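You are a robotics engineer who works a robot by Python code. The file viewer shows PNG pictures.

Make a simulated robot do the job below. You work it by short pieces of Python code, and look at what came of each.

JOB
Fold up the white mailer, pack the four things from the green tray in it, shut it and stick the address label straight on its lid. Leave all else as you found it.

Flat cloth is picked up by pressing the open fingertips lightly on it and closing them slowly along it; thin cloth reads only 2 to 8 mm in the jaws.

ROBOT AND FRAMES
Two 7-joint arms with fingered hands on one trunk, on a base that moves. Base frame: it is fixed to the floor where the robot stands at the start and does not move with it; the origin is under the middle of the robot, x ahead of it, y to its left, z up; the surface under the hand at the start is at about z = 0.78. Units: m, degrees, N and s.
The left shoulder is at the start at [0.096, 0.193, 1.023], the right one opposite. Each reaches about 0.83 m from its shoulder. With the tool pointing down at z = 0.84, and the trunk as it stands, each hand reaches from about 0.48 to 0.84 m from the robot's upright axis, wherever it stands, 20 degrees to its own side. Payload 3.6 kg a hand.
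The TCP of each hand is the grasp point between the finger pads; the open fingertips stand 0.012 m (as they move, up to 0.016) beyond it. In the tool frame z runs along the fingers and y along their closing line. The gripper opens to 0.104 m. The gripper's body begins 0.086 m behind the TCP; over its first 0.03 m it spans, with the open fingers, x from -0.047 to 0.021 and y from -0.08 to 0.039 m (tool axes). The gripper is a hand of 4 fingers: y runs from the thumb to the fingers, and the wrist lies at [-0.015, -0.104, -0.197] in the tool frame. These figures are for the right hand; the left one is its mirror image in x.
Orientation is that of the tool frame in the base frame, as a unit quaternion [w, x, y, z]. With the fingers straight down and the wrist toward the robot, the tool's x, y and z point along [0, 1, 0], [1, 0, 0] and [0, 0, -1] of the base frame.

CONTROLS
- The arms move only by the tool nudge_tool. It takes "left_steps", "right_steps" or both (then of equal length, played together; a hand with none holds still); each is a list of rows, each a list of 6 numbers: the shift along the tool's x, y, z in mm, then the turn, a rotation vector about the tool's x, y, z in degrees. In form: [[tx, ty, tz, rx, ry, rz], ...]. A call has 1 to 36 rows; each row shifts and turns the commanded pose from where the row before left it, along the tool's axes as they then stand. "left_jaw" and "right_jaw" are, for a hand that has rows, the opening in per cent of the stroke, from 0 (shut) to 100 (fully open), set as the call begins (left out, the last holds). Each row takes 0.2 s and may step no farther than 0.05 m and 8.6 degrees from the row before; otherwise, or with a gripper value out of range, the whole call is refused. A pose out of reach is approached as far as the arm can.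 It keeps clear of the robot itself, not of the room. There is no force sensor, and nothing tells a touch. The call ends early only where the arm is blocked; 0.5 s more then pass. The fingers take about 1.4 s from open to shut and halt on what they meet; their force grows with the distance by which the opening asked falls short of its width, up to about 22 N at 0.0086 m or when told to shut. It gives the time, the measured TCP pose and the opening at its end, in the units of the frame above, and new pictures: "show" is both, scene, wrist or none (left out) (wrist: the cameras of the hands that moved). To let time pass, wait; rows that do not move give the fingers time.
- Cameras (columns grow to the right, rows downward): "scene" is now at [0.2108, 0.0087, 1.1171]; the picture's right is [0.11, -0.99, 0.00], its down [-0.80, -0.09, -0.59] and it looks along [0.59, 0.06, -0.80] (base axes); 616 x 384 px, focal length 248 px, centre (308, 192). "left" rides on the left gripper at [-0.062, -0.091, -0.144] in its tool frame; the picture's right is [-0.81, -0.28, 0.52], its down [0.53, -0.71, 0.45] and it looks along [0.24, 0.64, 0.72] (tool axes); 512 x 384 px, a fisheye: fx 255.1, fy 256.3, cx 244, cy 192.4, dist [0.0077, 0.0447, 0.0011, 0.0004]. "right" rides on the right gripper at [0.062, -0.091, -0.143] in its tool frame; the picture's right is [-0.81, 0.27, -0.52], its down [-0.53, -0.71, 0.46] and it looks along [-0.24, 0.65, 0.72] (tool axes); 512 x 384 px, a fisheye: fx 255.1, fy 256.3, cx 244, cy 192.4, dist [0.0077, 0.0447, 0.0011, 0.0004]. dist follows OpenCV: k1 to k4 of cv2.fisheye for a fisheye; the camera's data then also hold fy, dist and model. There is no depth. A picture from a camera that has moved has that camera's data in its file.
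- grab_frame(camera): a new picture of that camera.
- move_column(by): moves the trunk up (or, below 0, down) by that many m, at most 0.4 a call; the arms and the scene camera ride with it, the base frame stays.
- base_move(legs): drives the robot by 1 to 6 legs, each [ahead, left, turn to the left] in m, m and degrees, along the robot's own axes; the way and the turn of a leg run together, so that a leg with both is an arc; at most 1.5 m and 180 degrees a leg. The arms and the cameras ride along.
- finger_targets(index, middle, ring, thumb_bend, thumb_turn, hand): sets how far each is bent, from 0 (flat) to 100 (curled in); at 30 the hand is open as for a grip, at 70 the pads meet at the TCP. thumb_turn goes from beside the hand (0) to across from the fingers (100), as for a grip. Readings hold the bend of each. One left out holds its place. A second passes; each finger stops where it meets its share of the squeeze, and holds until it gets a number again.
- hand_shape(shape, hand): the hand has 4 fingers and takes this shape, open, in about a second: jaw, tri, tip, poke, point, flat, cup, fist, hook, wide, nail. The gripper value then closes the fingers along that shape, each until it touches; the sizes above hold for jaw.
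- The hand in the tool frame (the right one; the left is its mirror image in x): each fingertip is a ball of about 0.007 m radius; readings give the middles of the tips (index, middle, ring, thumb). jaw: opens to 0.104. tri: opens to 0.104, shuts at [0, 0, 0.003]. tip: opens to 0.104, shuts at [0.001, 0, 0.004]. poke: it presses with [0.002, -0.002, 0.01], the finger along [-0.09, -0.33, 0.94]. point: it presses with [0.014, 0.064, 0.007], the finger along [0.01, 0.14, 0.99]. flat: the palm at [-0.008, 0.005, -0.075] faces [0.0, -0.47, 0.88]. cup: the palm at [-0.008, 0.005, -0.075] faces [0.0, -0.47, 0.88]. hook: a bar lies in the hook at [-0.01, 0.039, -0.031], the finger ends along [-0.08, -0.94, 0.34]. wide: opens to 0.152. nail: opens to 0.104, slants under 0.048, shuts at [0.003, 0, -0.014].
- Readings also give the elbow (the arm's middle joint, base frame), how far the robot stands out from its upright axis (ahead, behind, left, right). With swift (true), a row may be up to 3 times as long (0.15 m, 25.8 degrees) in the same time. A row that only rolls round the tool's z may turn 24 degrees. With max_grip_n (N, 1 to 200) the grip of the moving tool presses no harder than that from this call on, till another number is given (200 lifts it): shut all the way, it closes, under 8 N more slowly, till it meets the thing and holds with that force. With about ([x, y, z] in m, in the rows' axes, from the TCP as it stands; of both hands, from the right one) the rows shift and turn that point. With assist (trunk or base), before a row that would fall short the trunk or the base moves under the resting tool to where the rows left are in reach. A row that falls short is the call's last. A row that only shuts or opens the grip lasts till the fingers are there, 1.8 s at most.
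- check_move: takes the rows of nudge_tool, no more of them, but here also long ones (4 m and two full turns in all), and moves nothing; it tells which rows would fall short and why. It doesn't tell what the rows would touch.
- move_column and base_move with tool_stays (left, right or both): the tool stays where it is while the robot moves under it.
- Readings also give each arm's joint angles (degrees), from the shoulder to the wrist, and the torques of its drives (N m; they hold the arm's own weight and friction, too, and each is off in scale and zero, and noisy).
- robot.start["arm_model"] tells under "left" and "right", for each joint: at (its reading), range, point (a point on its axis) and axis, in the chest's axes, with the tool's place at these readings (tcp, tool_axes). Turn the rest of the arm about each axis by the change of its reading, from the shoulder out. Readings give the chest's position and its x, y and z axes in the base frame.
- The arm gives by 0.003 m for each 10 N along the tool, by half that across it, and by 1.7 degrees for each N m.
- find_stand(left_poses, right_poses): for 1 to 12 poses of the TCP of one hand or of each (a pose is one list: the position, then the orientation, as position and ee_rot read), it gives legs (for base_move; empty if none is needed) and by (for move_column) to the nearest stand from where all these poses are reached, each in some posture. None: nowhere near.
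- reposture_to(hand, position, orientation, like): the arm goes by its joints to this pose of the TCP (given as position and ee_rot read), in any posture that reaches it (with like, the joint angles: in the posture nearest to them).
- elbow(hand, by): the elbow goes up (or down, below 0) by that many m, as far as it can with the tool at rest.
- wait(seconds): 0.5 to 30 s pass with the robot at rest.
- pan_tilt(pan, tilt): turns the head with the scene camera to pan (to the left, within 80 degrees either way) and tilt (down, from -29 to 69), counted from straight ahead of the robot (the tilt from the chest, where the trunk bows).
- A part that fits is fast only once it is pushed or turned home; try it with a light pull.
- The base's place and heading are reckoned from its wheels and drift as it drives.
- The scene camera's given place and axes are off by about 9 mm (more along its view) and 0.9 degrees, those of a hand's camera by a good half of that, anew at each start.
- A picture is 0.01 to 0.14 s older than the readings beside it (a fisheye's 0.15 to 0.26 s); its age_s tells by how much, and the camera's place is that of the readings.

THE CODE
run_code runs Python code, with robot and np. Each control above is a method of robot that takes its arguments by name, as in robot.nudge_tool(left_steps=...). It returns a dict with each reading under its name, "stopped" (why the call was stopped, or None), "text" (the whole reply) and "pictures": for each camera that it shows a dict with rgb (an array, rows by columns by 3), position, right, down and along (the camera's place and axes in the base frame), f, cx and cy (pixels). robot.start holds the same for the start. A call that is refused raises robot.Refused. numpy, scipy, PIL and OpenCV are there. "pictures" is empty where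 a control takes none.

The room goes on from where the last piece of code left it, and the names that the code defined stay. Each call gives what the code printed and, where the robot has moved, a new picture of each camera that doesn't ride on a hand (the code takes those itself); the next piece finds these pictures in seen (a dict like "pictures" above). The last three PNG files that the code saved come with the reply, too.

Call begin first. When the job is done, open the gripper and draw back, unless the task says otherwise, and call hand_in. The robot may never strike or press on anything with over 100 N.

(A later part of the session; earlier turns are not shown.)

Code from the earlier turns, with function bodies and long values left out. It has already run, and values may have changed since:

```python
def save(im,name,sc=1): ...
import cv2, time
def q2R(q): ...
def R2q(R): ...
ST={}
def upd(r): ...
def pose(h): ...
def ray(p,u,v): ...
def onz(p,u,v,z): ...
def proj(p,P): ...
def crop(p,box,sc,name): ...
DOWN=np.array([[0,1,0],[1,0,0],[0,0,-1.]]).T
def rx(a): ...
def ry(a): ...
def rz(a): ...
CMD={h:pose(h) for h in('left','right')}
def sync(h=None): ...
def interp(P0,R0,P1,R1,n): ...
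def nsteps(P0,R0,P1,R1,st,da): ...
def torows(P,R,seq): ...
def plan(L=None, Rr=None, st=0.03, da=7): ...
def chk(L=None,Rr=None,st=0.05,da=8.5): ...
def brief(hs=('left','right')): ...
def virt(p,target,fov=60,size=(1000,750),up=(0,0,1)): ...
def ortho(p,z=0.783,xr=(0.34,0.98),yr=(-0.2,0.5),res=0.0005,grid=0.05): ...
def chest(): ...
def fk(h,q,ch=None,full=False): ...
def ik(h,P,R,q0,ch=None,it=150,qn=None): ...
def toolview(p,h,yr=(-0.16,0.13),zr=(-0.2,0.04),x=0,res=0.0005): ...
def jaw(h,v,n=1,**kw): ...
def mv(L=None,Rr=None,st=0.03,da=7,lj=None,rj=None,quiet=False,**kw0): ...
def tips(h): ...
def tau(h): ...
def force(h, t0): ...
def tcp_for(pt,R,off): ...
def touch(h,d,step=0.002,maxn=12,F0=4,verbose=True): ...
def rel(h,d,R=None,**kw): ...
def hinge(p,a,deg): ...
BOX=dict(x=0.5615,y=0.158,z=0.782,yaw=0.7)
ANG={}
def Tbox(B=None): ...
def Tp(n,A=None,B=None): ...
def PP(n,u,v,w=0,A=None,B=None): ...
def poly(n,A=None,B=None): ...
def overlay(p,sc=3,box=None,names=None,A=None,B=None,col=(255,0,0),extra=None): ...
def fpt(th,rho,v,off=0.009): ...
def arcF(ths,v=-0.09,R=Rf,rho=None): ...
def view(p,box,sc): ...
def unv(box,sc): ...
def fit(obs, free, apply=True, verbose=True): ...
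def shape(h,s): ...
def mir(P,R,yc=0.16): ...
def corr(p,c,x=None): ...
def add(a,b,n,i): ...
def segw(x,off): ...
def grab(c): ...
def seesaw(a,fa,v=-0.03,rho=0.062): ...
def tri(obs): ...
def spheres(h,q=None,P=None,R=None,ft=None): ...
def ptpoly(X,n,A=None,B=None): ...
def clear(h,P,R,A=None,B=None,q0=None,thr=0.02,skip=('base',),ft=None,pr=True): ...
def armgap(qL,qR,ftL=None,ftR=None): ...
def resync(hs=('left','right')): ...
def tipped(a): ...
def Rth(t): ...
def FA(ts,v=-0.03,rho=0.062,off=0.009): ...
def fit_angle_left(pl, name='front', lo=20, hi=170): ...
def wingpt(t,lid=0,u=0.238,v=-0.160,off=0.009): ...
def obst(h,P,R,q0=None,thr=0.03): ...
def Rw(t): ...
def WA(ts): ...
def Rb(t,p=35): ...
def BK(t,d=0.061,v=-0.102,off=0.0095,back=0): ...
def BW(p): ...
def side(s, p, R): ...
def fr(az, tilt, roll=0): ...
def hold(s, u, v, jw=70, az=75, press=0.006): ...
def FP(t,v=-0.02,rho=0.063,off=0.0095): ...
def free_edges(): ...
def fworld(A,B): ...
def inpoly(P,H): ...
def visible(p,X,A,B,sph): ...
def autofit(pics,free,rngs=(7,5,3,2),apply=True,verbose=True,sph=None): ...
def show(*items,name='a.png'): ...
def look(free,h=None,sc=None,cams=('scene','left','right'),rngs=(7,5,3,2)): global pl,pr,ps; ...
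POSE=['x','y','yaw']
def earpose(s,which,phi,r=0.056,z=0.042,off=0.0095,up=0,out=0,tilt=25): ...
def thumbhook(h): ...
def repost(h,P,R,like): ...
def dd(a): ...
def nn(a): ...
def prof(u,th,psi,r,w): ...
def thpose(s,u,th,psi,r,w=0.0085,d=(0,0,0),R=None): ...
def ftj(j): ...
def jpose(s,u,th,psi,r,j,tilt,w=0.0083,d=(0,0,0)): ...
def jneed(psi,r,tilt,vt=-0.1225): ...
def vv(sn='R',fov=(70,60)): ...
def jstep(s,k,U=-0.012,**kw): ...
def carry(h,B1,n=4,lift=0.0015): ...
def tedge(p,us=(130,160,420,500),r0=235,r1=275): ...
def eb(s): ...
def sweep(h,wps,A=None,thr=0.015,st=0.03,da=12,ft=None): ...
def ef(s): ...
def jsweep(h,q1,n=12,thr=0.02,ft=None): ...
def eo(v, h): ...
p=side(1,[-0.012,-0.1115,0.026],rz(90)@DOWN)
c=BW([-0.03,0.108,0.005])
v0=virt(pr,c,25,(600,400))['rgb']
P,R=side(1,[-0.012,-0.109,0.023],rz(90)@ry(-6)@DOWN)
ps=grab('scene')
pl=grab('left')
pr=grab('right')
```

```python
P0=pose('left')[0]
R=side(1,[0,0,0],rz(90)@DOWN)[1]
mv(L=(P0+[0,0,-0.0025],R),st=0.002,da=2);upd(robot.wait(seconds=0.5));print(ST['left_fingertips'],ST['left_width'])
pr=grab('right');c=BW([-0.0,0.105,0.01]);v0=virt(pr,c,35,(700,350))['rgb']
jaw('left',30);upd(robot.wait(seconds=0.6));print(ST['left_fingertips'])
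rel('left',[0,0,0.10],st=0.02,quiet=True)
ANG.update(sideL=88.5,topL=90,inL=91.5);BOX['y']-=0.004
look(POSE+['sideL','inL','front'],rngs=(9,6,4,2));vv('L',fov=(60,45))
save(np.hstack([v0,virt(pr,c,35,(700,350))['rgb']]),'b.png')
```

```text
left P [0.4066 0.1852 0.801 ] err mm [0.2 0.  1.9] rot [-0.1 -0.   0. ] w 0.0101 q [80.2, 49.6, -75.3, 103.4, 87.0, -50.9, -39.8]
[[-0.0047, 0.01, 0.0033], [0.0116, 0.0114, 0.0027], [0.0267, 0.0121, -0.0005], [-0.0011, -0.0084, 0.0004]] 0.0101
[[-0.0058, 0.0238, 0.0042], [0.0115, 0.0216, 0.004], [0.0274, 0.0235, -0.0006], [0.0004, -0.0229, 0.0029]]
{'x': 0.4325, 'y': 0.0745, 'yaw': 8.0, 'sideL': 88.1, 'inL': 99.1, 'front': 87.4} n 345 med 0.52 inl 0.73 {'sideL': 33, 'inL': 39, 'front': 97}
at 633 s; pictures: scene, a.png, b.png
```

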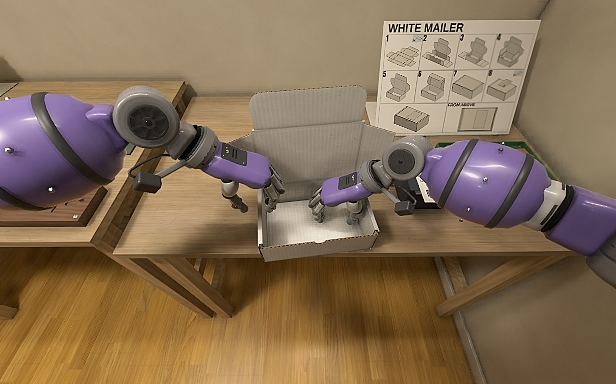

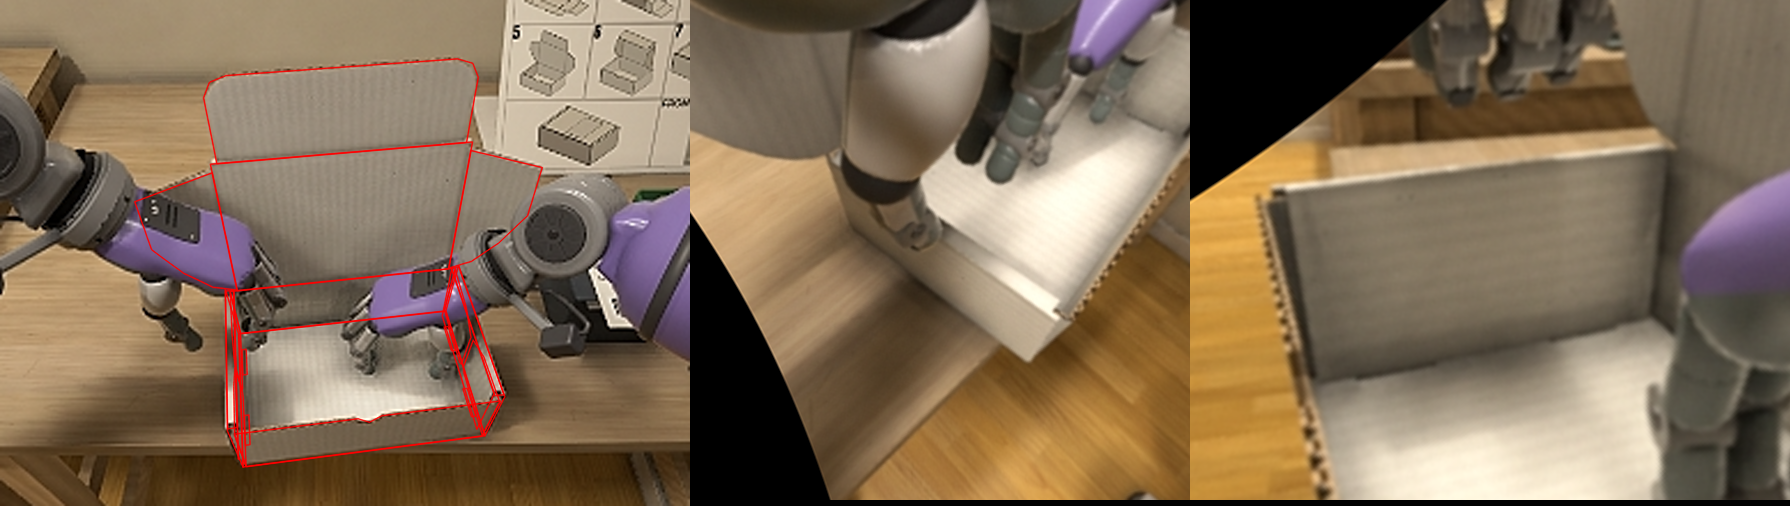

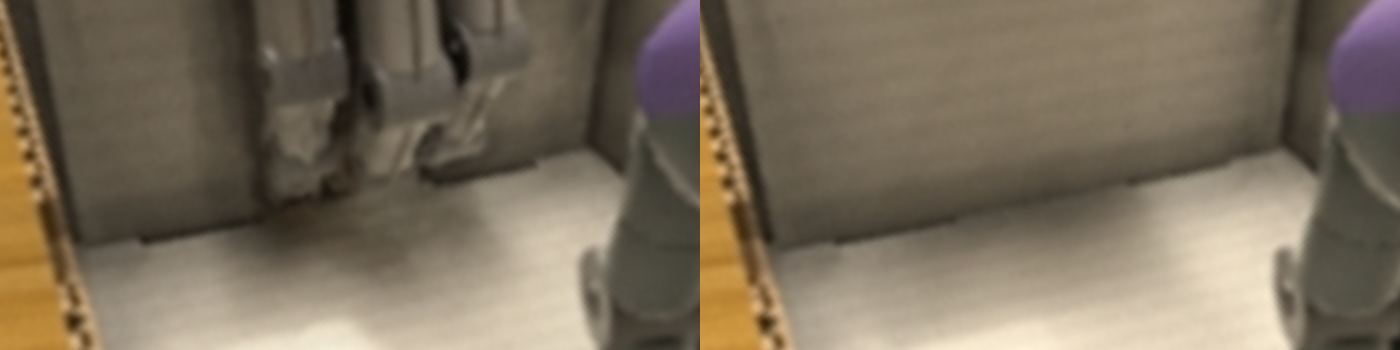

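```python
rel('right',[0,0.008,0.11],st=0.025,quiet=True)
look(POSE+['front','back','lid'])
gl=side(1,[-0.012,-0.111,0.04],rz(90)@DOWN);gr=side(-1,[-0.012,-0.111,0.04],rz(90)@DOWN)
up=np.array([0,0,0.08])
mv(L=(gl[0]+up,gl[1]),Rr=(gr[0]+up,gr[1]),lj=30,rj=30,quiet=True)
mv(L=gl,Rr=gr,st=0.02,quiet=True)
upd(robot.nudge_tool(left_steps=[[0]*6],right_steps=[[0]*6],left_jaw=0,right_jaw=0,max_grip_n=8));upd(robot.wait(seconds=0.5));brief()
Bn=dict(BOX,x=0.468,y=0.070,yaw=0.0)
cl,cr=carry('left',Bn,lift=0.001),carry('right',Bn,lift=0.001)
r=chk(L=cl,Rr=cr)
if 'every row' in r['text']:
    mv(L=cl,Rr=cr,st=0.01,da=2)
    upd(robot.nudge_tool(left_steps=[[0]*6],right_steps=[[0]*6],left_jaw=30,right_jaw=30,max_grip_n=200))
    mv(L=(CMD['left'][0]+up,None),Rr=(CMD['right'][0]+up,None),st=0.02,quiet=True)
    BOX.update(Bn);look(POSE+['front','back','lid'],'right',rngs=(9,6,4,2))
print(ST['stands out'],ST['right_elbow'],ST['left_elbow'],ST['trunk travel left (down, up)'])
```

```text
{'x': 0.4318, 'y': 0.0748, 'yaw': 8.2, 'front': 88.4, 'back': 95.0, 'lid': -9.8} n 328 med 0.39 inl 0.83 {'front': 98, 'back': 0, 'lid': 0}
left P [0.4049 0.1839 0.8213] err mm [ 0.9  1.  -0.2] rot [-0.2 -0.   0.1] w 0.0069 q [82.9, 51.6, -72.8, 108.9, 86.0, -53.9, -34.0]
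right P [ 0.4358 -0.0349  0.8207] err mm [-0.   1.9 -0.8] rot [ 0.2 -0.2  0. ] w 0.0042 q [83.6, 46.6, -67.6, 93.5, 99.3, -67.7, -62.8]
every row is in reach
left fingertips at the last pose, as now bent (base frame): [[0.451, 0.174, 0.817], [0.467, 0.173, 0.817], [0.484, 0.173, 0.821], [0.456, 0.194, 0.819]]
right fingertips at the last pose, as now bent (base frame): [[0.451, -0.033, 0.818], [0.469, -0.032, 0.818], [0.485, -0.032, 0.822], [0.457, -0.053, 0.819]]
left P [0.4566 0.1799 0.8209] err mm [ 0.6 -1.1 -0.6] rot [-0.1 -0.2  0.1] w 0.007 q [86.2, 42.7, -70.7, 91.9, 95.3, -61.8, -52.3]
right P [ 0.4582 -0.0407  0.8216] err mm [2.2 0.3 0.1] rot [-0.1  0.1  0.1] w 0.0036 q [83.9, 46.2, -66.8, 90.9, 97.2, -65.0, -57.1]
{'x': 0.4689, 'y': 0.0698, 'yaw': -0.2, 'front': 88.4, 'back': 96.0, 'lid': -10.6} n 320 med 0.35 inl 0.75 {'front': 99, 'back': 0, 'lid': 0}
[0.557, 0.26, 0.467, 0.486] [0.2444, -0.322, 1.0731] [0.2593, 0.4804, 1.0795] [-0.4, 0.136]
at 645 s; pictures: scene, a.png
```

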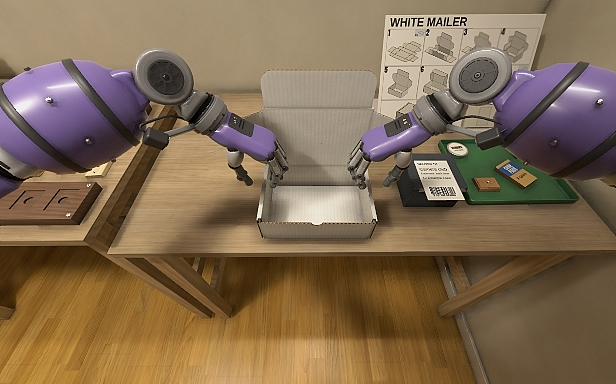

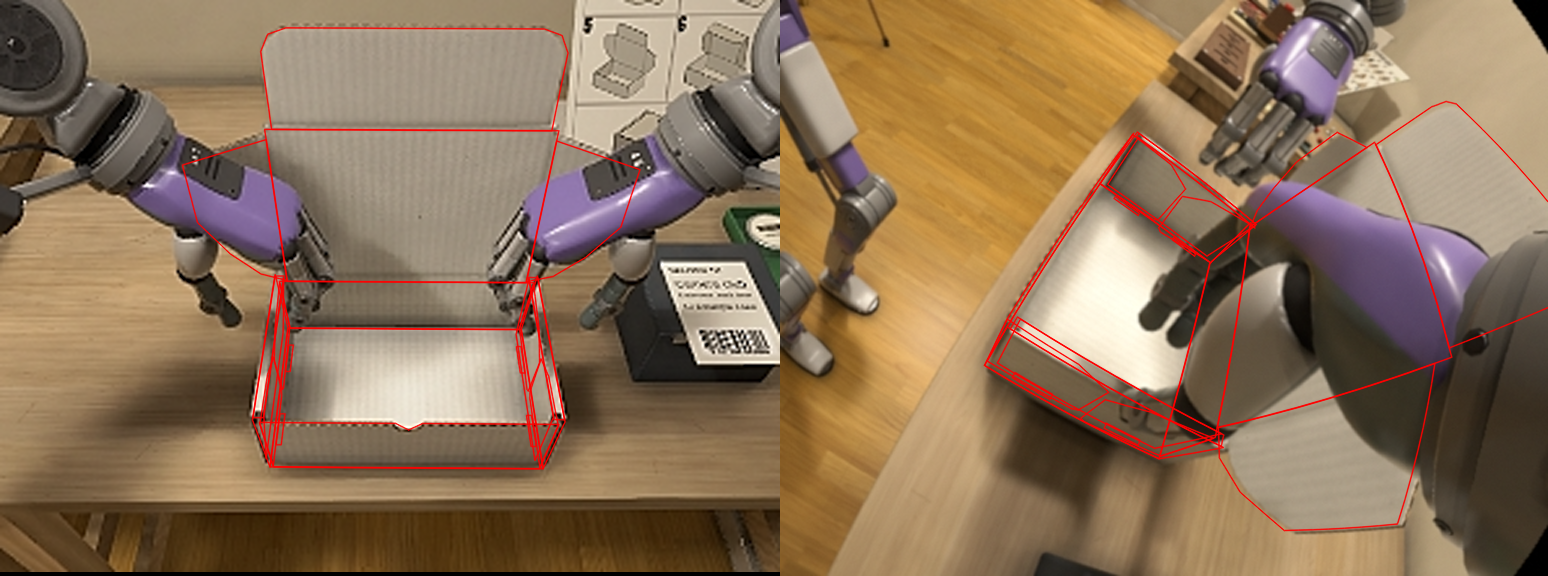

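```python
ANG.update(back=91,lid=-4.7)
Pl=np.array([0.36,0.33,0.98]);Pr=np.array([0.40,-0.10,0.98])
w_l=[(Pl,rz(-60)@DOWN)];w_r=[(Pr,rz(45)@DOWN)]
sweep('left',w_l);sweep('right',w_r);r=chk(L=w_l,Rr=w_r)
if 'every row' in r['text']: mv(L=w_l,Rr=w_r)
ps=grab('scene')
for uv in[(472,315),(500,365),(455,290)]: print('floor',onz(ps,*uv,0.0).round(3))
upd(robot.pan_tilt(pan=-35,tilt=35));p1=grab('scene')
save(p1['rgb'],'a.png',2)
print(ST['stands out'],ST['right_elbow'])
```

```text
sweep {} {} (153, 'middle', 'middle') [ 92.  86. -61. 127. 104. -59. -23.]
sweep {} {} (149, 'middle', 'middle') [ 93.  74. -60. 129.  83. -62.   9.]
every row is in reach
left fingertips at the last pose, as now bent (base frame): [[0.366, 0.308, 0.975], [0.381, 0.316, 0.975], [0.396, 0.324, 0.978], [0.348, 0.35, 0.976]]
right fingertips at the last pose, as now bent (base frame): [[0.412, -0.079, 0.976], [0.425, -0.092, 0.976], [0.436, -0.103, 0.979], [0.383, -0.116, 0.977]]
left P [0.3597 0.3335 0.9763] err mm [-0.3  3.5 -3.7] rot [-0.1  0.1  0.1] w 0.0314 q [88.8, 86.9, -58.3, 126.6, 104.7, -58.4, -24.4]
right P [ 0.4013 -0.1004  0.9821] err mm [ 1.3 -0.4  2.1] rot [ 0.  -0.3 -0. ] w 0.0302 q [91.8, 73.5, -58.1, 129.2, 82.5, -62.8, 9.5]
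floor [ 0.407 -0.681  0.   ]
floor [ 0.215 -0.721  0.   ]
floor [ 0.52  -0.642  0.   ]
[0.5, 0.26, 0.57, 0.556] [0.145, -0.3959, 1.1301]
at 648 s; pictures: scene, a.png
```

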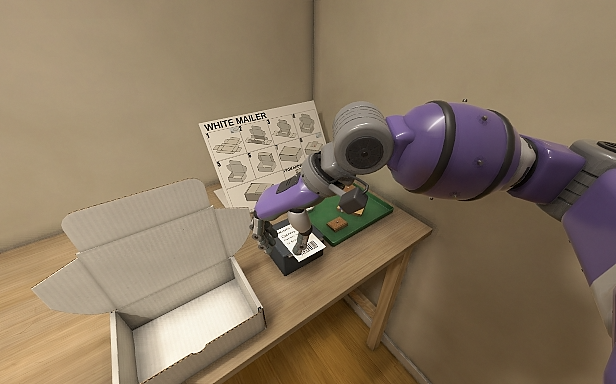

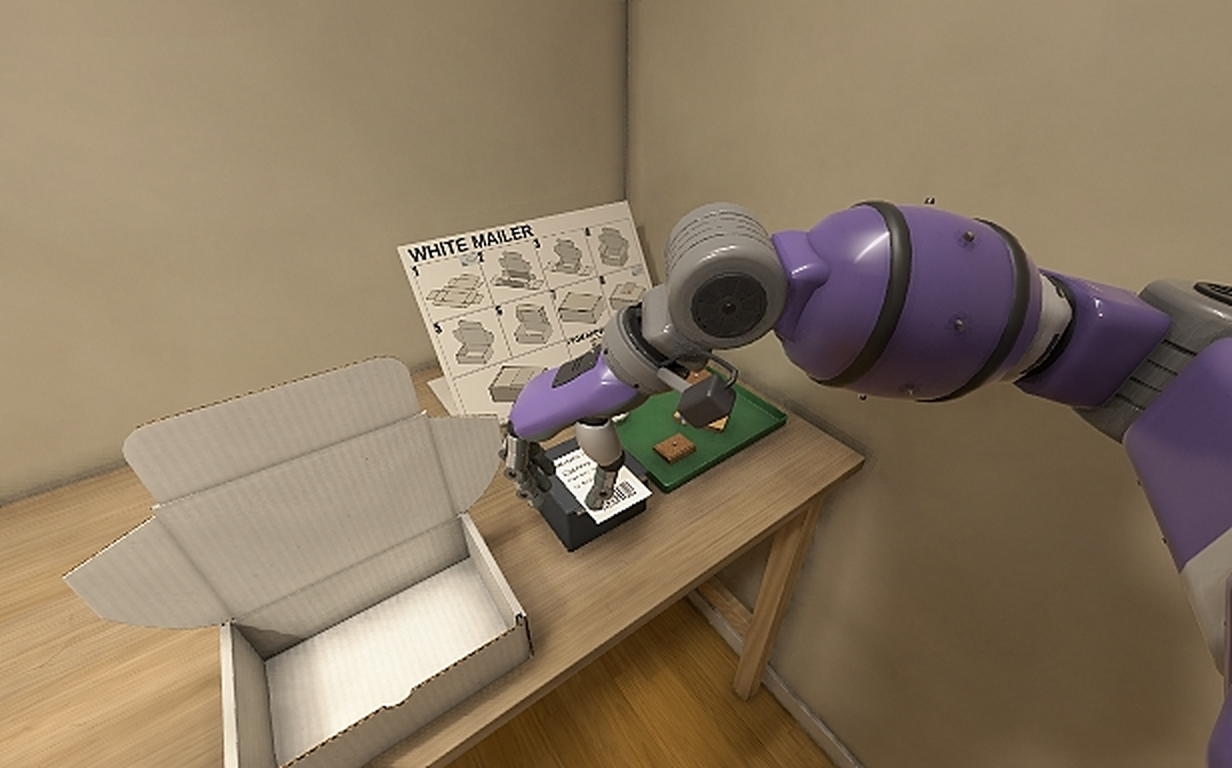

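```python
for uv in[(384,346),(420,384-1)]: print('skirting',onz(p1,*uv,0.0).round(3))
print('table corner',onz(p1,432.5,229,0.78).round(3))
w=[(np.array([0.46,-0.20,1.0]),rz(15)@DOWN),(np.array([0.52,-0.29,0.99]),rz(-20)@ry(-10)@DOWN)]
sweep('right',w);r=chk(Rr=w)
if 'every row' in r['text']: mv(Rr=w)
print(ST['stands out'],ST['right_elbow'])
pr=grab('right');p1=grab('scene')
show(virt(pr,[0.61,-0.43,0.79],65,(900,700))['rgb'],virt(p1,[0.61,-0.43,0.79],35,(700,700))['rgb'])
```

```text
skirting [ 0.382 -0.588  0.   ]
skirting [ 0.192 -0.601  0.   ]
table corner [ 0.372 -0.586  0.78 ]
sweep {} {} (387, 'index', 'index') [ 91.  75. -59. 113.  46. -71.  60.]
every row is in reach
right fingertips at the last pose, as now bent (base frame): [[0.544, -0.292, 0.99], [0.538, -0.309, 0.99], [0.532, -0.324, 0.993], [0.498, -0.282, 0.983]]
right P [ 0.5198 -0.2893  0.9906] err mm [-0.2  0.7  0.6] rot [ 0.2 -0.3 -0.2] w 0.0302 q [90.3, 75.2, -58.3, 113.1, 45.8, -70.9, 60.4]
[0.603, 0.26, 0.57, 0.558] [0.1333, -0.3987, 1.1348]
at 651 s; pictures: scene, a.png
```

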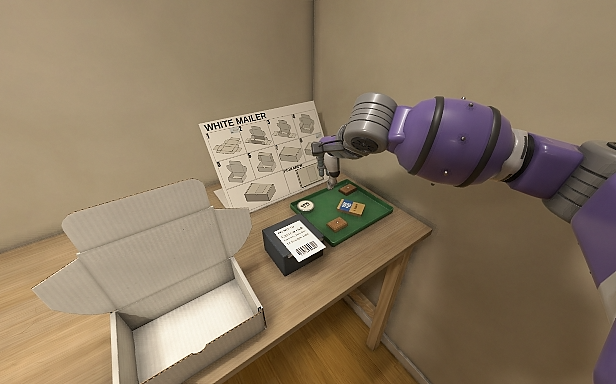

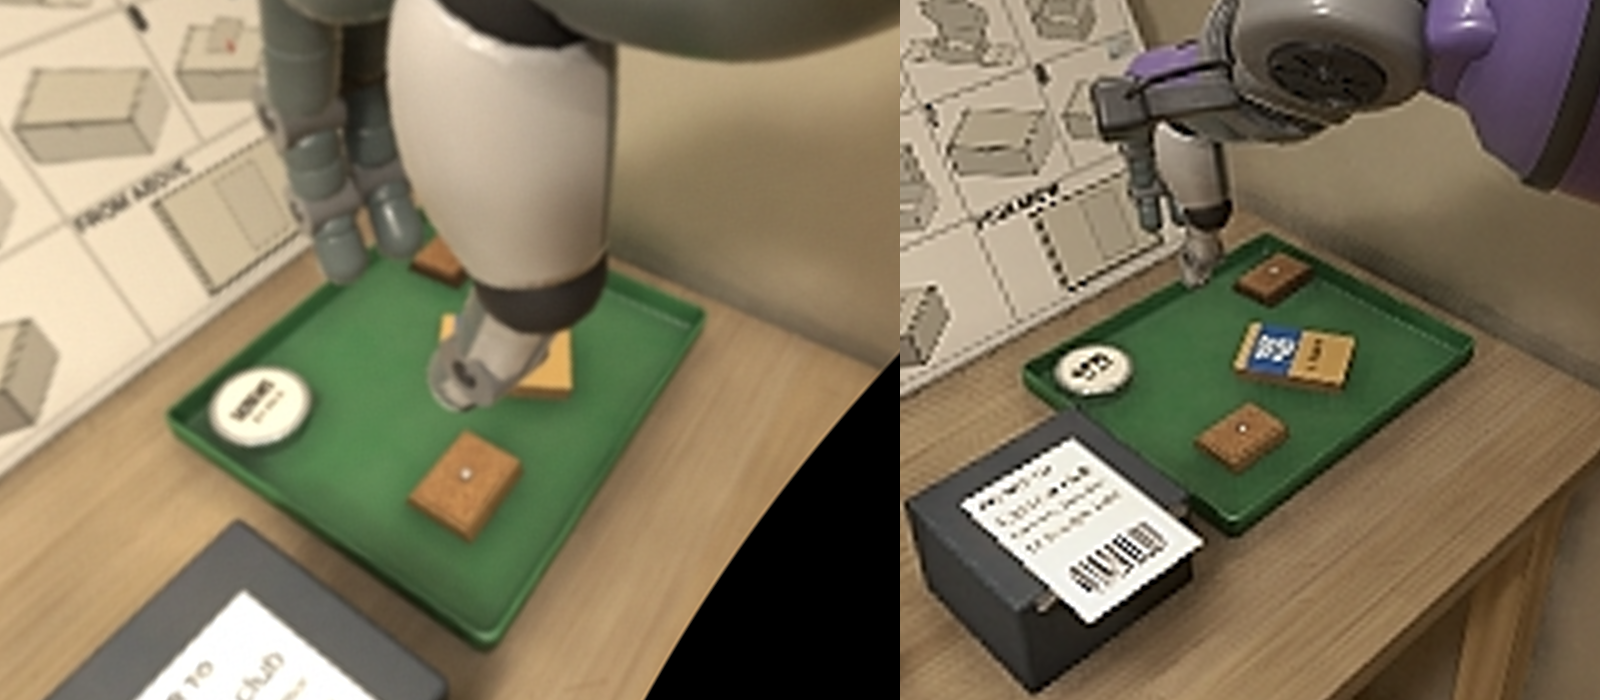

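```python
w=[(np.array([0.32,0.48,1.0]),rz(-30)@DOWN)];r=chk(L=w)
if 'every row' in r['text']: mv(L=w)
mv(Rr=(np.array([0.48,-0.16,1.0]),rz(0)@ry(-10)@DOWN),quiet=True)
upd(robot.elbow(hand='right',by=-0.14));resync();print(ST['stands out'],ST['right_elbow']);brief()
```

```text
every row is in reach
left fingertips at the last pose, as now bent (base frame): [[0.336, 0.464, 0.995], [0.345, 0.478, 0.995], [0.354, 0.493, 0.998], [0.3, 0.492, 0.996]]
left P [0.3188 0.4814 0.9966] err mm [-1.2  1.4 -3.4] rot [-0.1 -0.1  0.4] w 0.0314 q [92.6, 113.7, -67.5, 123.9, 112.2, -48.8, -24.0]
left resync mm [ 0.1  0.1 -0.9] [ 0.   -0.    0.05]
right resync mm [ 0.  -0.1 -0.3] [-0.01 -0.07 -0.04]
[0.567, 0.26, 0.565, 0.493] [0.1735, -0.3227, 0.9918]
left P [0.3189 0.4809 0.9968] err mm [-1.2  0.8 -2.3] rot [-0.1 -0.1  0.4] w 0.0314 q [92.7, 113.7, -67.1, 124.0, 112.3, -49.0, -23.9]
right P [ 0.4783 -0.1626  1.0022] err mm [-1.7 -2.5  2.5] rot [0. 0. 0.] w 0.0302 q [59.4, 46.5, -12.2, 128.7, 38.8, -95.2, 34.7]
at 656 s; pictures: scene
```

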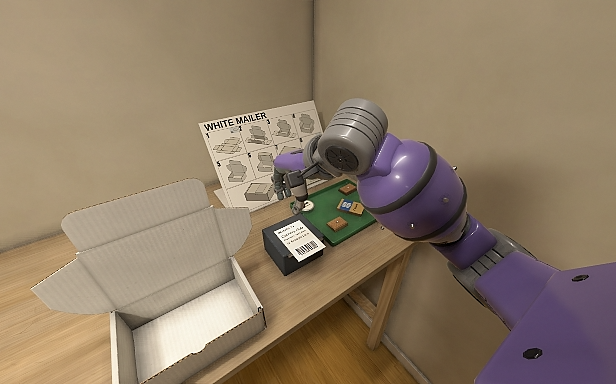

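```python
r=upd(robot.base_move(legs=[[0.028,-0.122,0]]));print(r['stopped'],ST['robot x, y, heading']);resync()
upd(robot.pan_tilt(pan=-15,tilt=48))
ps=grab('scene');pl=grab('left');pr=grab('right');pr1=pr
autofit([ps,pl],POSE+['lid'],(10,7,5,3,2))
print(ST['stands out'],ST['right_elbow']);brief()
show(virt(pr,[0.61,-0.43,0.79],65,(800,600))['rgb'],virt(ps,[0.61,-0.43,0.79],40,(700,600))['rgb'])
```

```text
None [-0.0072, -0.0349, -0.1]
left resync mm [  30.  -122.3   -2. ] [-0.26 -0.02  0.11]
right resync mm [  26.5 -125.     2. ] [-0.04 -0.01 -0.  ]
{'x': 0.4713, 'y': 0.0688, 'yaw': -0.3, 'lid': -3.7} n 346 med 0.34 inl 0.77 {'lid': 0}
[0.567, 0.26, 0.565, 0.493] [0.203, -0.4478, 0.9959]
left P [0.3491 0.3583 0.9966] err mm [-1.   0.5 -0.5] rot [ 0.1  0.1 -0. ] w 0.0314 q [92.7, 113.7, -67.1, 124.0, 112.3, -49.0, -23.9]
right P [ 0.5065 -0.2848  1.0013] err mm [-0.   0.3 -0.4] rot [-0.   0.1 -0. ] w 0.0302 q [59.5, 46.5, -12.3, 128.7, 38.8, -95.2, 34.8]
at 659 s; pictures: scene, a.png
```

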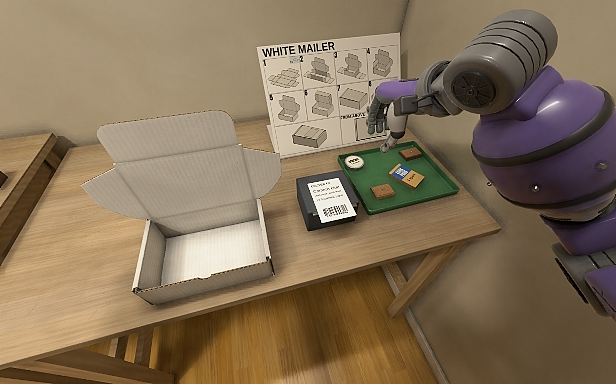

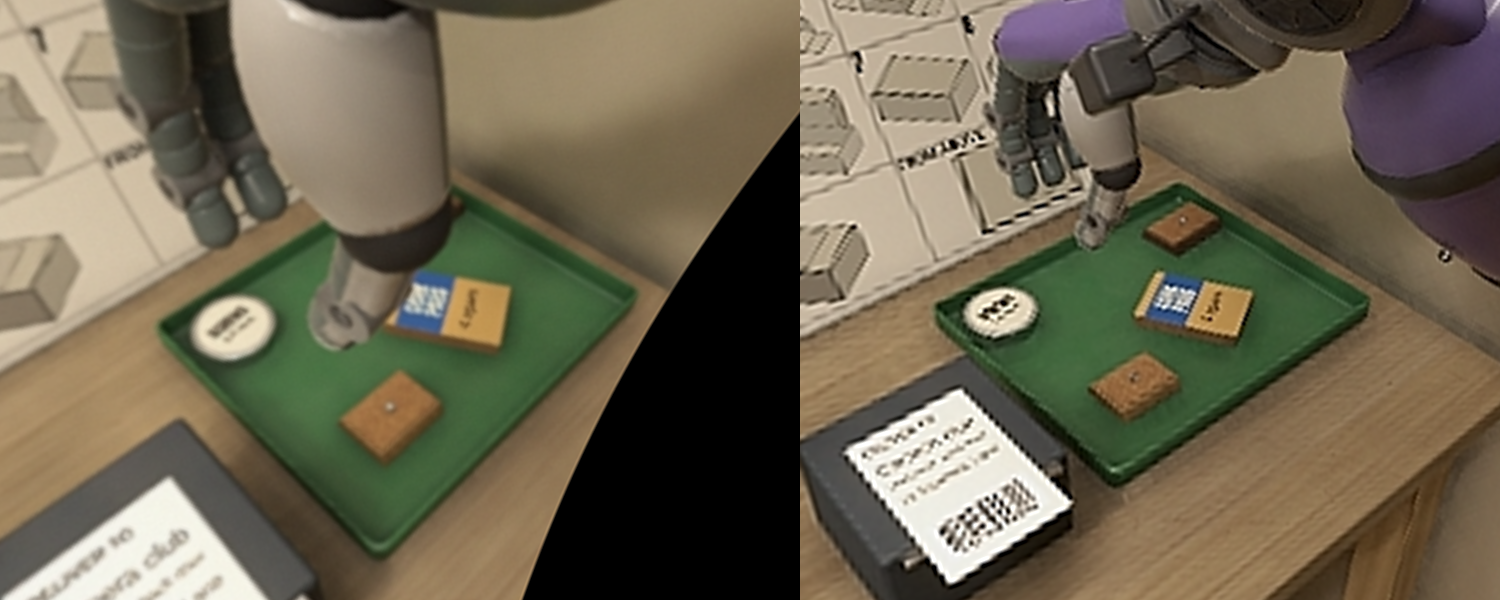

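```python
def rmove(w,**kw):
    r=robot.check_move(right_steps=torows(*CMD['right'],plan(Rr=w,st=0.05,da=8.5)['right']))
    if 'every row' not in r['text']: print(r['text']);return False
    ok=True
    for p in (w if isinstance(w,list) else [w]):
        ok=mv(Rr=p,quiet=True,**kw)
        so=ST['robot x, y, heading'][1]-ST['stands out'][3]
        if so<-0.57 or not ok: print('WALL?',so,ok);ok=False;break
    brief(['right']);print('right extent y',round(ST['robot x, y, heading'][1]-ST['stands out'][3],3));return ok
rmove([(np.array([0.56,-0.40,0.90]),ry(-10)@DOWN)],rj=70);pr2=grab('right')
rmove([(np.array([0.63,-0.46,0.90]),ry(-10)@DOWN)]);pr3=grab('right')
kw=dict(z=0.797,xr=(0.47,0.75),yr=(-0.59,-0.26),res=0.0006)
show(ortho(pr2,**kw),ortho(pr3,**kw),ortho(ps,**kw))
save(np.hstack([pr2['rgb'],pr3['rgb']]),'b.png',1.5)
```

```text
right P [ 0.559  -0.3995  0.9014] err mm [-1.   0.5  1.4] rot [ 0.   0.1 -0.1] w 0.0728 q [45.7, 50.4, -5.3, 105.0, 42.5, -66.9, 16.1]
right extent y -0.54
right P [ 0.6297 -0.4598  0.9003] err mm [-0.3  0.2  0.3] rot [ 0.2  0.1 -0.1] w 0.0728 q [63.4, 46.4, -11.6, 77.9, 48.2, -61.7, -1.1]
right extent y -0.535
at 662 s; pictures: scene, a.png, b.png
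```

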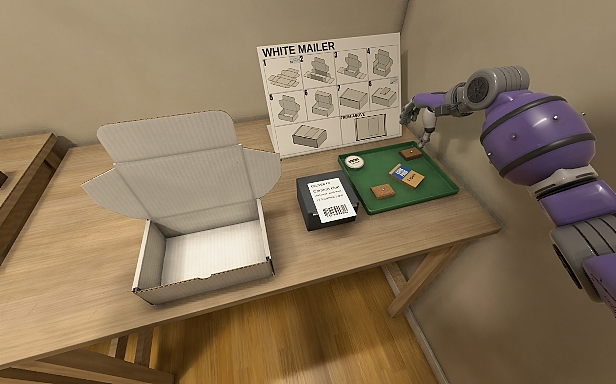

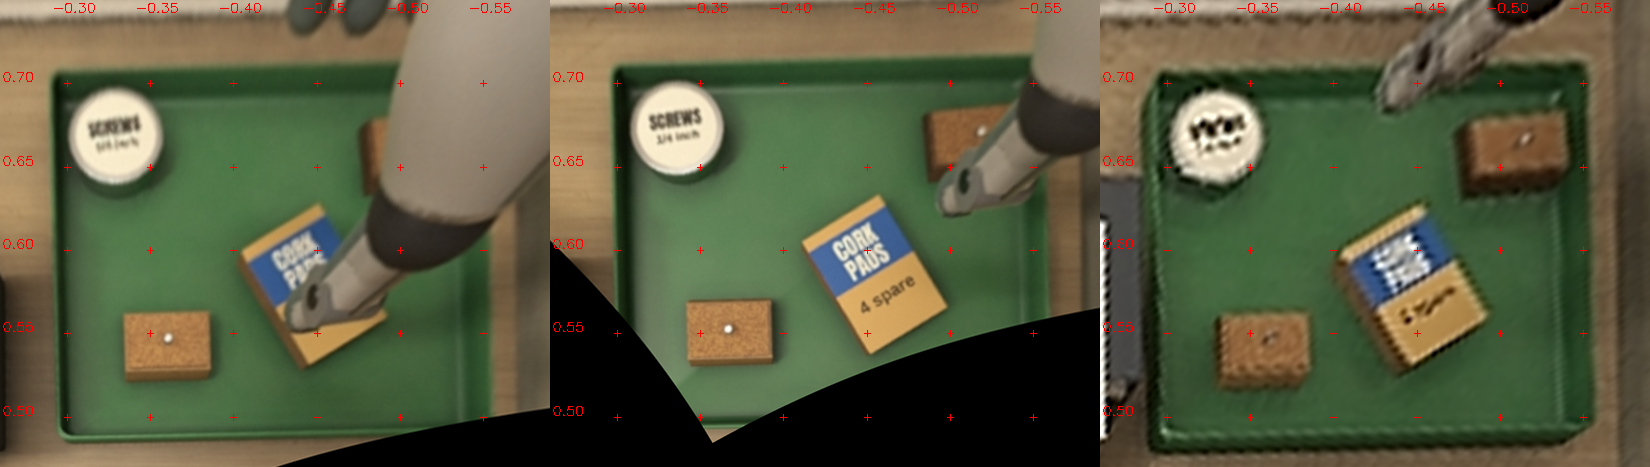

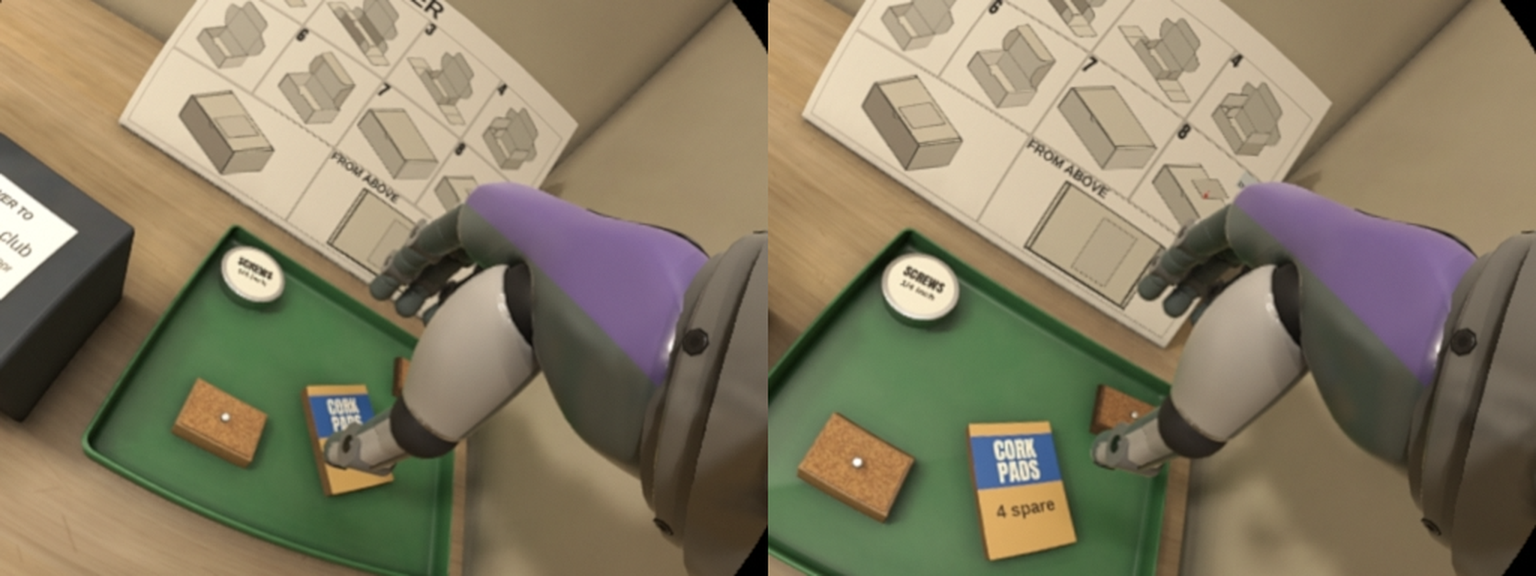

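```python
def wgrab(c,t=0.5):
    upd(robot.wait(seconds=t));return grab(c)
pr3=wgrab('right')
rmove([(np.array([0.66,-0.40,0.88]),ry(-10)@DOWN)],rj=70) if False else None
rmove([(np.array([0.57,-0.47,0.88]),ry(-10)@DOWN)]);pr2=wgrab('right');ps=grab('scene')
kw=dict(z=0.797,xr=(0.47,0.75),yr=(-0.59,-0.26),res=0.0006)
show(ortho(pr2,**kw),ortho(pr3,**kw),ortho(ps,**kw))
```

```text
right P [ 0.5686 -0.4676  0.8819] err mm [-1.4  2.4  1.9] rot [-0.1 -0.2 -0.3] w 0.0728 q [45.8, 53.0, -3.2, 91.3, 51.2, -58.6, 3.5]
right extent y -0.555
at 664 s; pictures: scene, a.png
```

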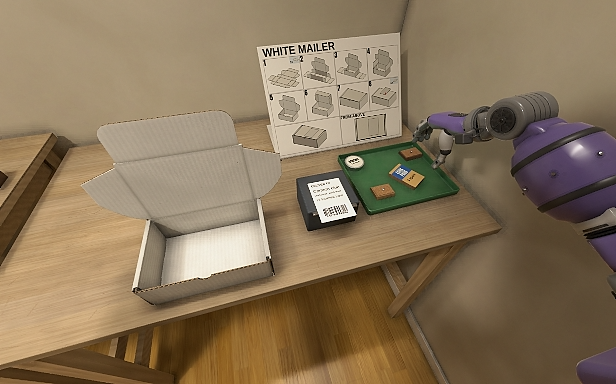

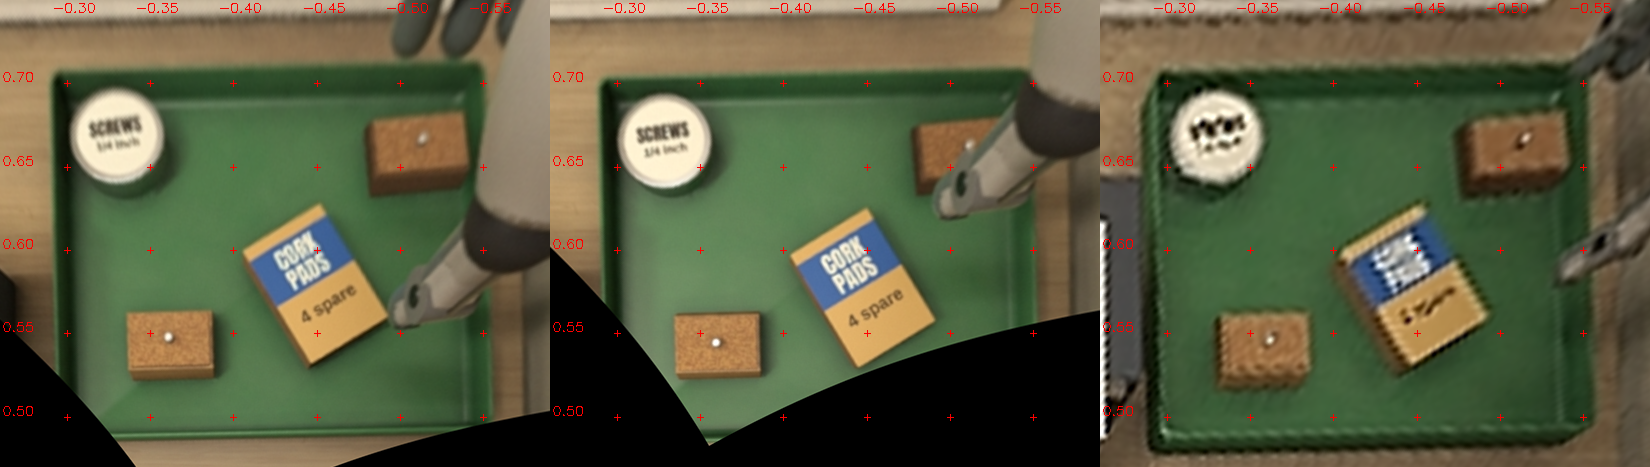

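```python
_look=look
def look(*a,**k):
    upd(robot.wait(seconds=0.5));return _look(*a,**k)
IT={'B':(0.580,-0.4492,31,0.0786),'A':(0.545,-0.361,0,0.039),'D':(0.664,-0.511,4,0.039),'C':(0.667,-0.330,-45,0.056)}
def gp(n,z,ox=0.008):
    x,y,az,w=IT[n];R=rz(az)@DOWN;return (np.array([x,y,z])+ox*R[:,0],R)
def wallgap(P,R,q0=None):
    q,e=ik('right',P,R,q0 if q0 is not None else ST['right_joint angles']);S=spheres('right',q,P,R)
    return round(min(X[1]-r for _,X,r in S),3),q.round(0),round(e,4)
for n in 'BDAC':
    for z in (0.86,0.796): print(n,z,wallgap(*gp(n,z)),obst('right',*gp(n,z)))
def bp(u,v,h,az=90): return (BW([u,v,h]),Tbox()[:3,:3]@rz(az)@DOWN)
way=[gp('B',0.93),(np.array([0.47,-0.25,0.94]),rz(55)@DOWN),bp(-0.015,0.0,0.15),bp(0.005,0.02,0.10),bp(0.005,0.02,0.016)]
q=ST['right_joint angles']
for P,R in way: q,_=clear('right',P,R,q0=q,ft=ftj(88));print('   ',wallgap(P,R,q)[0],obst('right',P,R,q))
r=chk(Rr=[gp('B',0.86),gp('B',0.796)]+way[:3])
```

```text
B 0.86 (np.float64(-0.565), array([ 65.,  50., -17.,  70.,  73., -72., -38.]), np.float64(0.0001)) {}
B 0.796 (np.float64(-0.559), array([ 62.,  46., -17.,  63.,  72., -65., -44.]), np.float64(0.0)) {'index-table': 4, 'middle-table': 4, 'ring-table': 7, 'thumb-table': 4}
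D 0.86 (np.float64(-0.572), array([ 87.,  38., -20.,  36.,  53., -61., -27.]), np.float64(0.0)) {}
D 0.796 (np.float64(-0.572), array([ 93.,  31., -19.,  11.,  56., -48., -44.]), np.float64(0.0005)) {'index-table': 4, 'middle-table': 4, 'ring-table': 7, 'thumb-table': 4}
A 0.86 (np.float64(-0.507), array([ 50.,  46., -14., 104.,  39., -76.,  20.]), np.float64(0.0002)) {}
A 0.796 (np.float64(-0.492), array([ 45.,  42., -15.,  98.,  35., -67.,  18.]), np.float64(0.0001)) {'index-table': 4, 'middle-table': 4, 'ring-table': 7, 'thumb-table': 4}
C 0.86 (np.float64(-0.385), array([ 78.,  18., -24.,  66.,   0., -87.,  54.]), np.float64(0.0001)) {}
C 0.796 (np.float64(-0.385), array([ 74.,  15., -22.,  59.,  -4., -78.,  56.]), np.float64(0.0)) {'index-table': 4, 'middle-table': 4, 'ring-table': 7, 'thumb-table': 4}
right ik 0.0000 [ 71.  53. -17.  74.  73. -79. -33.] {}
    -0.568 {}
right ik 0.0000 [ 60.  52. -18. 114.  78. -83. -19.] {}
    -0.527 {}
right ik 0.0000 [ 82.   9. -49.  95.  67. -87. -24.] {}
    -0.312 {}
right ik 0.0001 [ 80.   5. -52.  85.  65. -81. -31.] {'wrist-tuck': 17}
    -0.293 {}
right ik 0.0002 [ 74.   5. -55.  77.  62. -72. -39.] {'wrist-lid': 13, 'wrist-tuck': 14, 'wrist-wingR': 17}
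    -0.291 {'index-table': 5, 'middle-table': 5, 'ring-table': 9, 'thumb-table': 6}
every row is in reach
right fingertips at the last pose, as now bent (base frame): [[0.45, 0.114, 0.928], [0.467, 0.113, 0.928], [0.484, 0.113, 0.931], [0.456, 0.026, 0.929]]
at 664 s; pictures: scene
```

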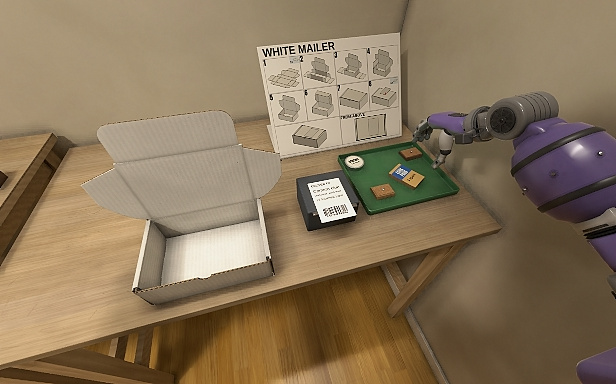

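```python
def land(z=0.797,sc=2.2):
    global pr,ps
    pr=wgrab('right');ps=grab('scene');T=tips('right');T2=T.copy();T2[:,2]=z;c=T2.mean(0)
    ims=[]
    for p in (pr,ps):
        xr=(c[0]-0.09,c[0]+0.09);yr=(c[1]-0.09,c[1]+0.09);res=0.00036
        im=ortho(p,z=z,xr=xr,yr=yr,res=res,grid=0)
        for t in T2: cv2.circle(im,(int((yr[1]-t[1])/res),int((xr[1]-t[0])/res)),int(0.007/res),(255,0,0),1,cv2.LINE_AA)
        ims.append(im)
    show(*ims,cv2.resize(pr['rgb'],None,fx=1.3,fy=1.3))
rmove([(np.array([0.575,-0.44,0.87]),rz(15)@DOWN),gp('B',0.845)],rj=92)
land()
```

```text
WALL? -0.5811000000000001 True
right P [ 0.5738 -0.4422  0.846 ] err mm [-2.1  0.1  1. ] rot [ 0.  -0.2  0.2] w 0.0964 q [63.6, 48.5, -15.0, 69.1, 71.6, -71.0, -39.2]
right extent y -0.581
at 666 s; pictures: scene, a.png
```

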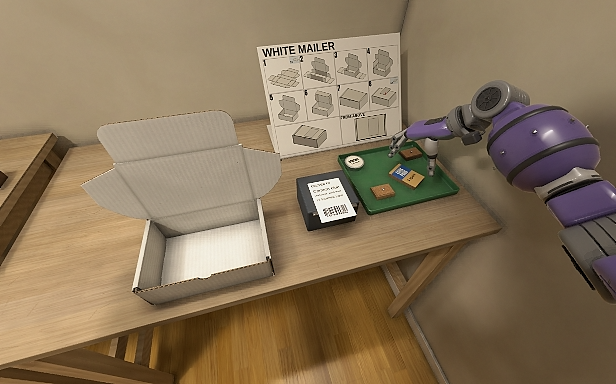

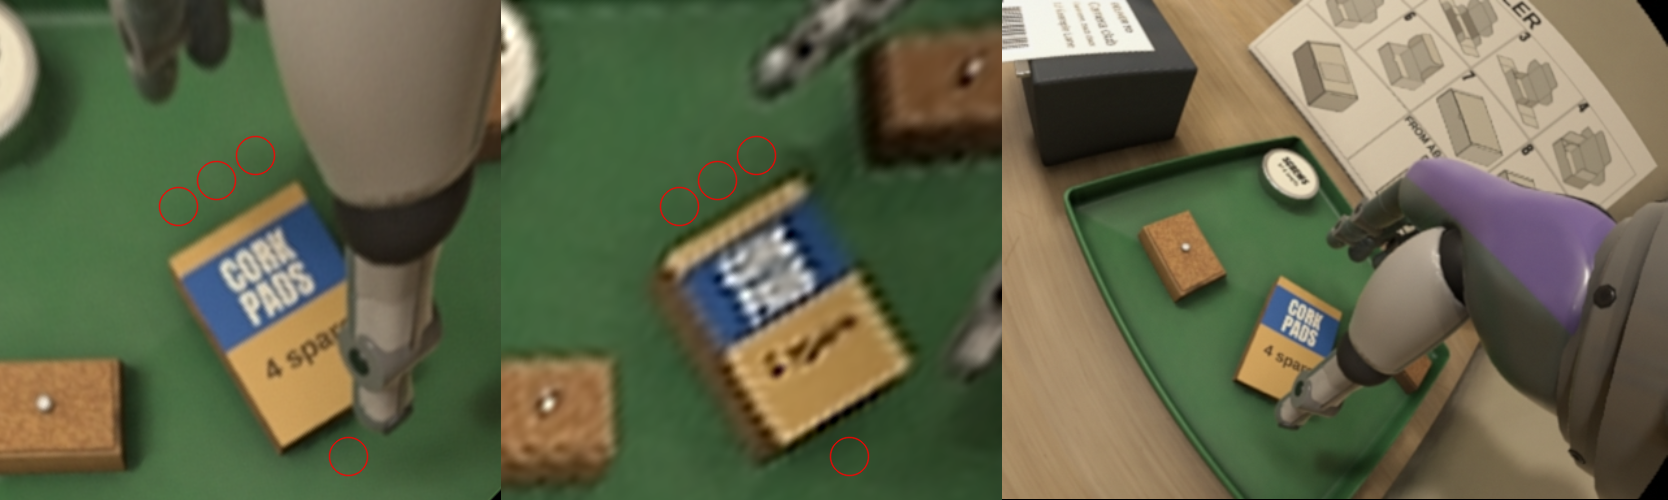

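```python
rmove([gp('B',0.806)],st=0.012)
touch('right',[0,0,-1],step=0.0015,maxn=9,F0=3)
print(ST['stands out'])
```

```text
WALL? -0.5801000000000001 True
right P [ 0.5752 -0.4418  0.8076] err mm [-0.7  0.5  1.6] rot [ 0.1 -0.1 -0.1] w 0.0964 q [61.8, 46.1, -15.3, 65.0, 71.1, -67.1, -42.9]
right extent y -0.58
cmd [ 0.5759 -0.4423  0.803 ] P [ 0.5757 -0.4424  0.8043] F [0.  0.2 0.2] [33.0, 33.0, 34.0, 33.0, 98.0]
cmd [ 0.5759 -0.4423  0.8015] P [ 0.5757 -0.4423  0.8035] F [0.2 0.3 0.1] [33.0, 33.0, 34.0, 33.0, 98.0]
cmd [ 0.5759 -0.4423  0.8   ] P [ 0.5765 -0.4425  0.8   ] F [0.1 0.3 0.5] [33.0, 33.0, 34.0, 33.0, 98.0]
cmd [ 0.5759 -0.4423  0.7985] P [ 0.5745 -0.4413  0.7985] F [0.1 0.2 0.3] [33.0, 33.0, 34.0, 33.0, 98.0]
cmd [ 0.5759 -0.4423  0.797 ] P [ 0.5759 -0.4418  0.7988] F [-0.1  0.1  0.8] [33.0, 33.0, 34.0, 33.0, 98.0]
cmd [ 0.5759 -0.4423  0.7955] P [ 0.5737 -0.4406  0.7962] F [ 0.8  0.5 -1.2] [33.0, 33.0, 34.0, 33.0, 98.0]
cmd [ 0.5759 -0.4423  0.794 ] P [ 0.5756 -0.4414  0.7957] F [ 0.8  0.6 -0.6] [33.0, 33.0, 34.0, 33.0, 98.0]
cmd [ 0.5759 -0.4423  0.7925] P [ 0.5752 -0.4422  0.7948] F [ 1.7 -0.3  1.5] [33.0, 33.0, 34.0, 33.0, 98.0]
cmd [ 0.5759 -0.4423  0.791 ] P [ 0.575  -0.4422  0.7953] F [0.7 0.2 6.1] [33.0, 33.0, 34.0, 33.0, 98.0]
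[0.658, 0.26, 0.565, 0.546]
at 672 s; pictures: scene
```

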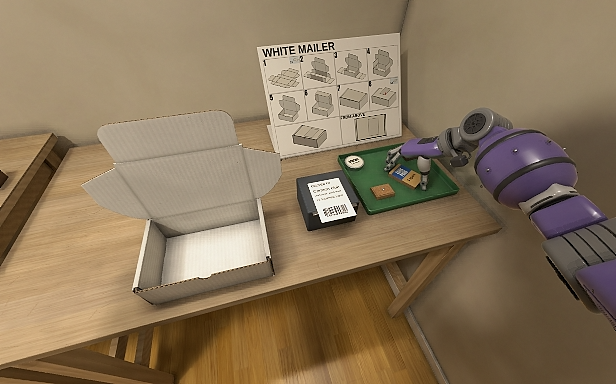

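```python
mv(Rr=gp('B',0.7965),st=0.003,quiet=True)
jaw('right',50,max_grip_n=10);upd(robot.wait(seconds=0.6));print(ST['right_width'],ST['right_fingertips'])
rel('right',[0,0,0.02],st=0.006,quiet=True);rel('right',[-0.01,0.03,0.05],st=0.015)
pr=wgrab('right');ps=grab('scene');print(ST['right_width'],ST['stands out'])
show(cv2.resize(pr['rgb'],None,fx=1.4,fy=1.4),virt(ps,pose('right')[0],35,(600,540))['rgb'])
```

```text
0.077 [[0.0058, 0.0466, 0.0055], [-0.011, 0.0447, 0.0038], [-0.0281, 0.0442, 0.0005], [0.0017, -0.0438, 0.0032]]
right P [ 0.5649 -0.4138  0.8673] err mm [-1.  -1.5  0.8] rot [-0.2 -0.  -0.1] w 0.0772 q [60.9, 49.9, -14.2, 79.3, 70.0, -72.7, -30.7]
0.0772 [0.646, 0.26, 0.565, 0.522]
at 678 s; pictures: scene, a.png
```

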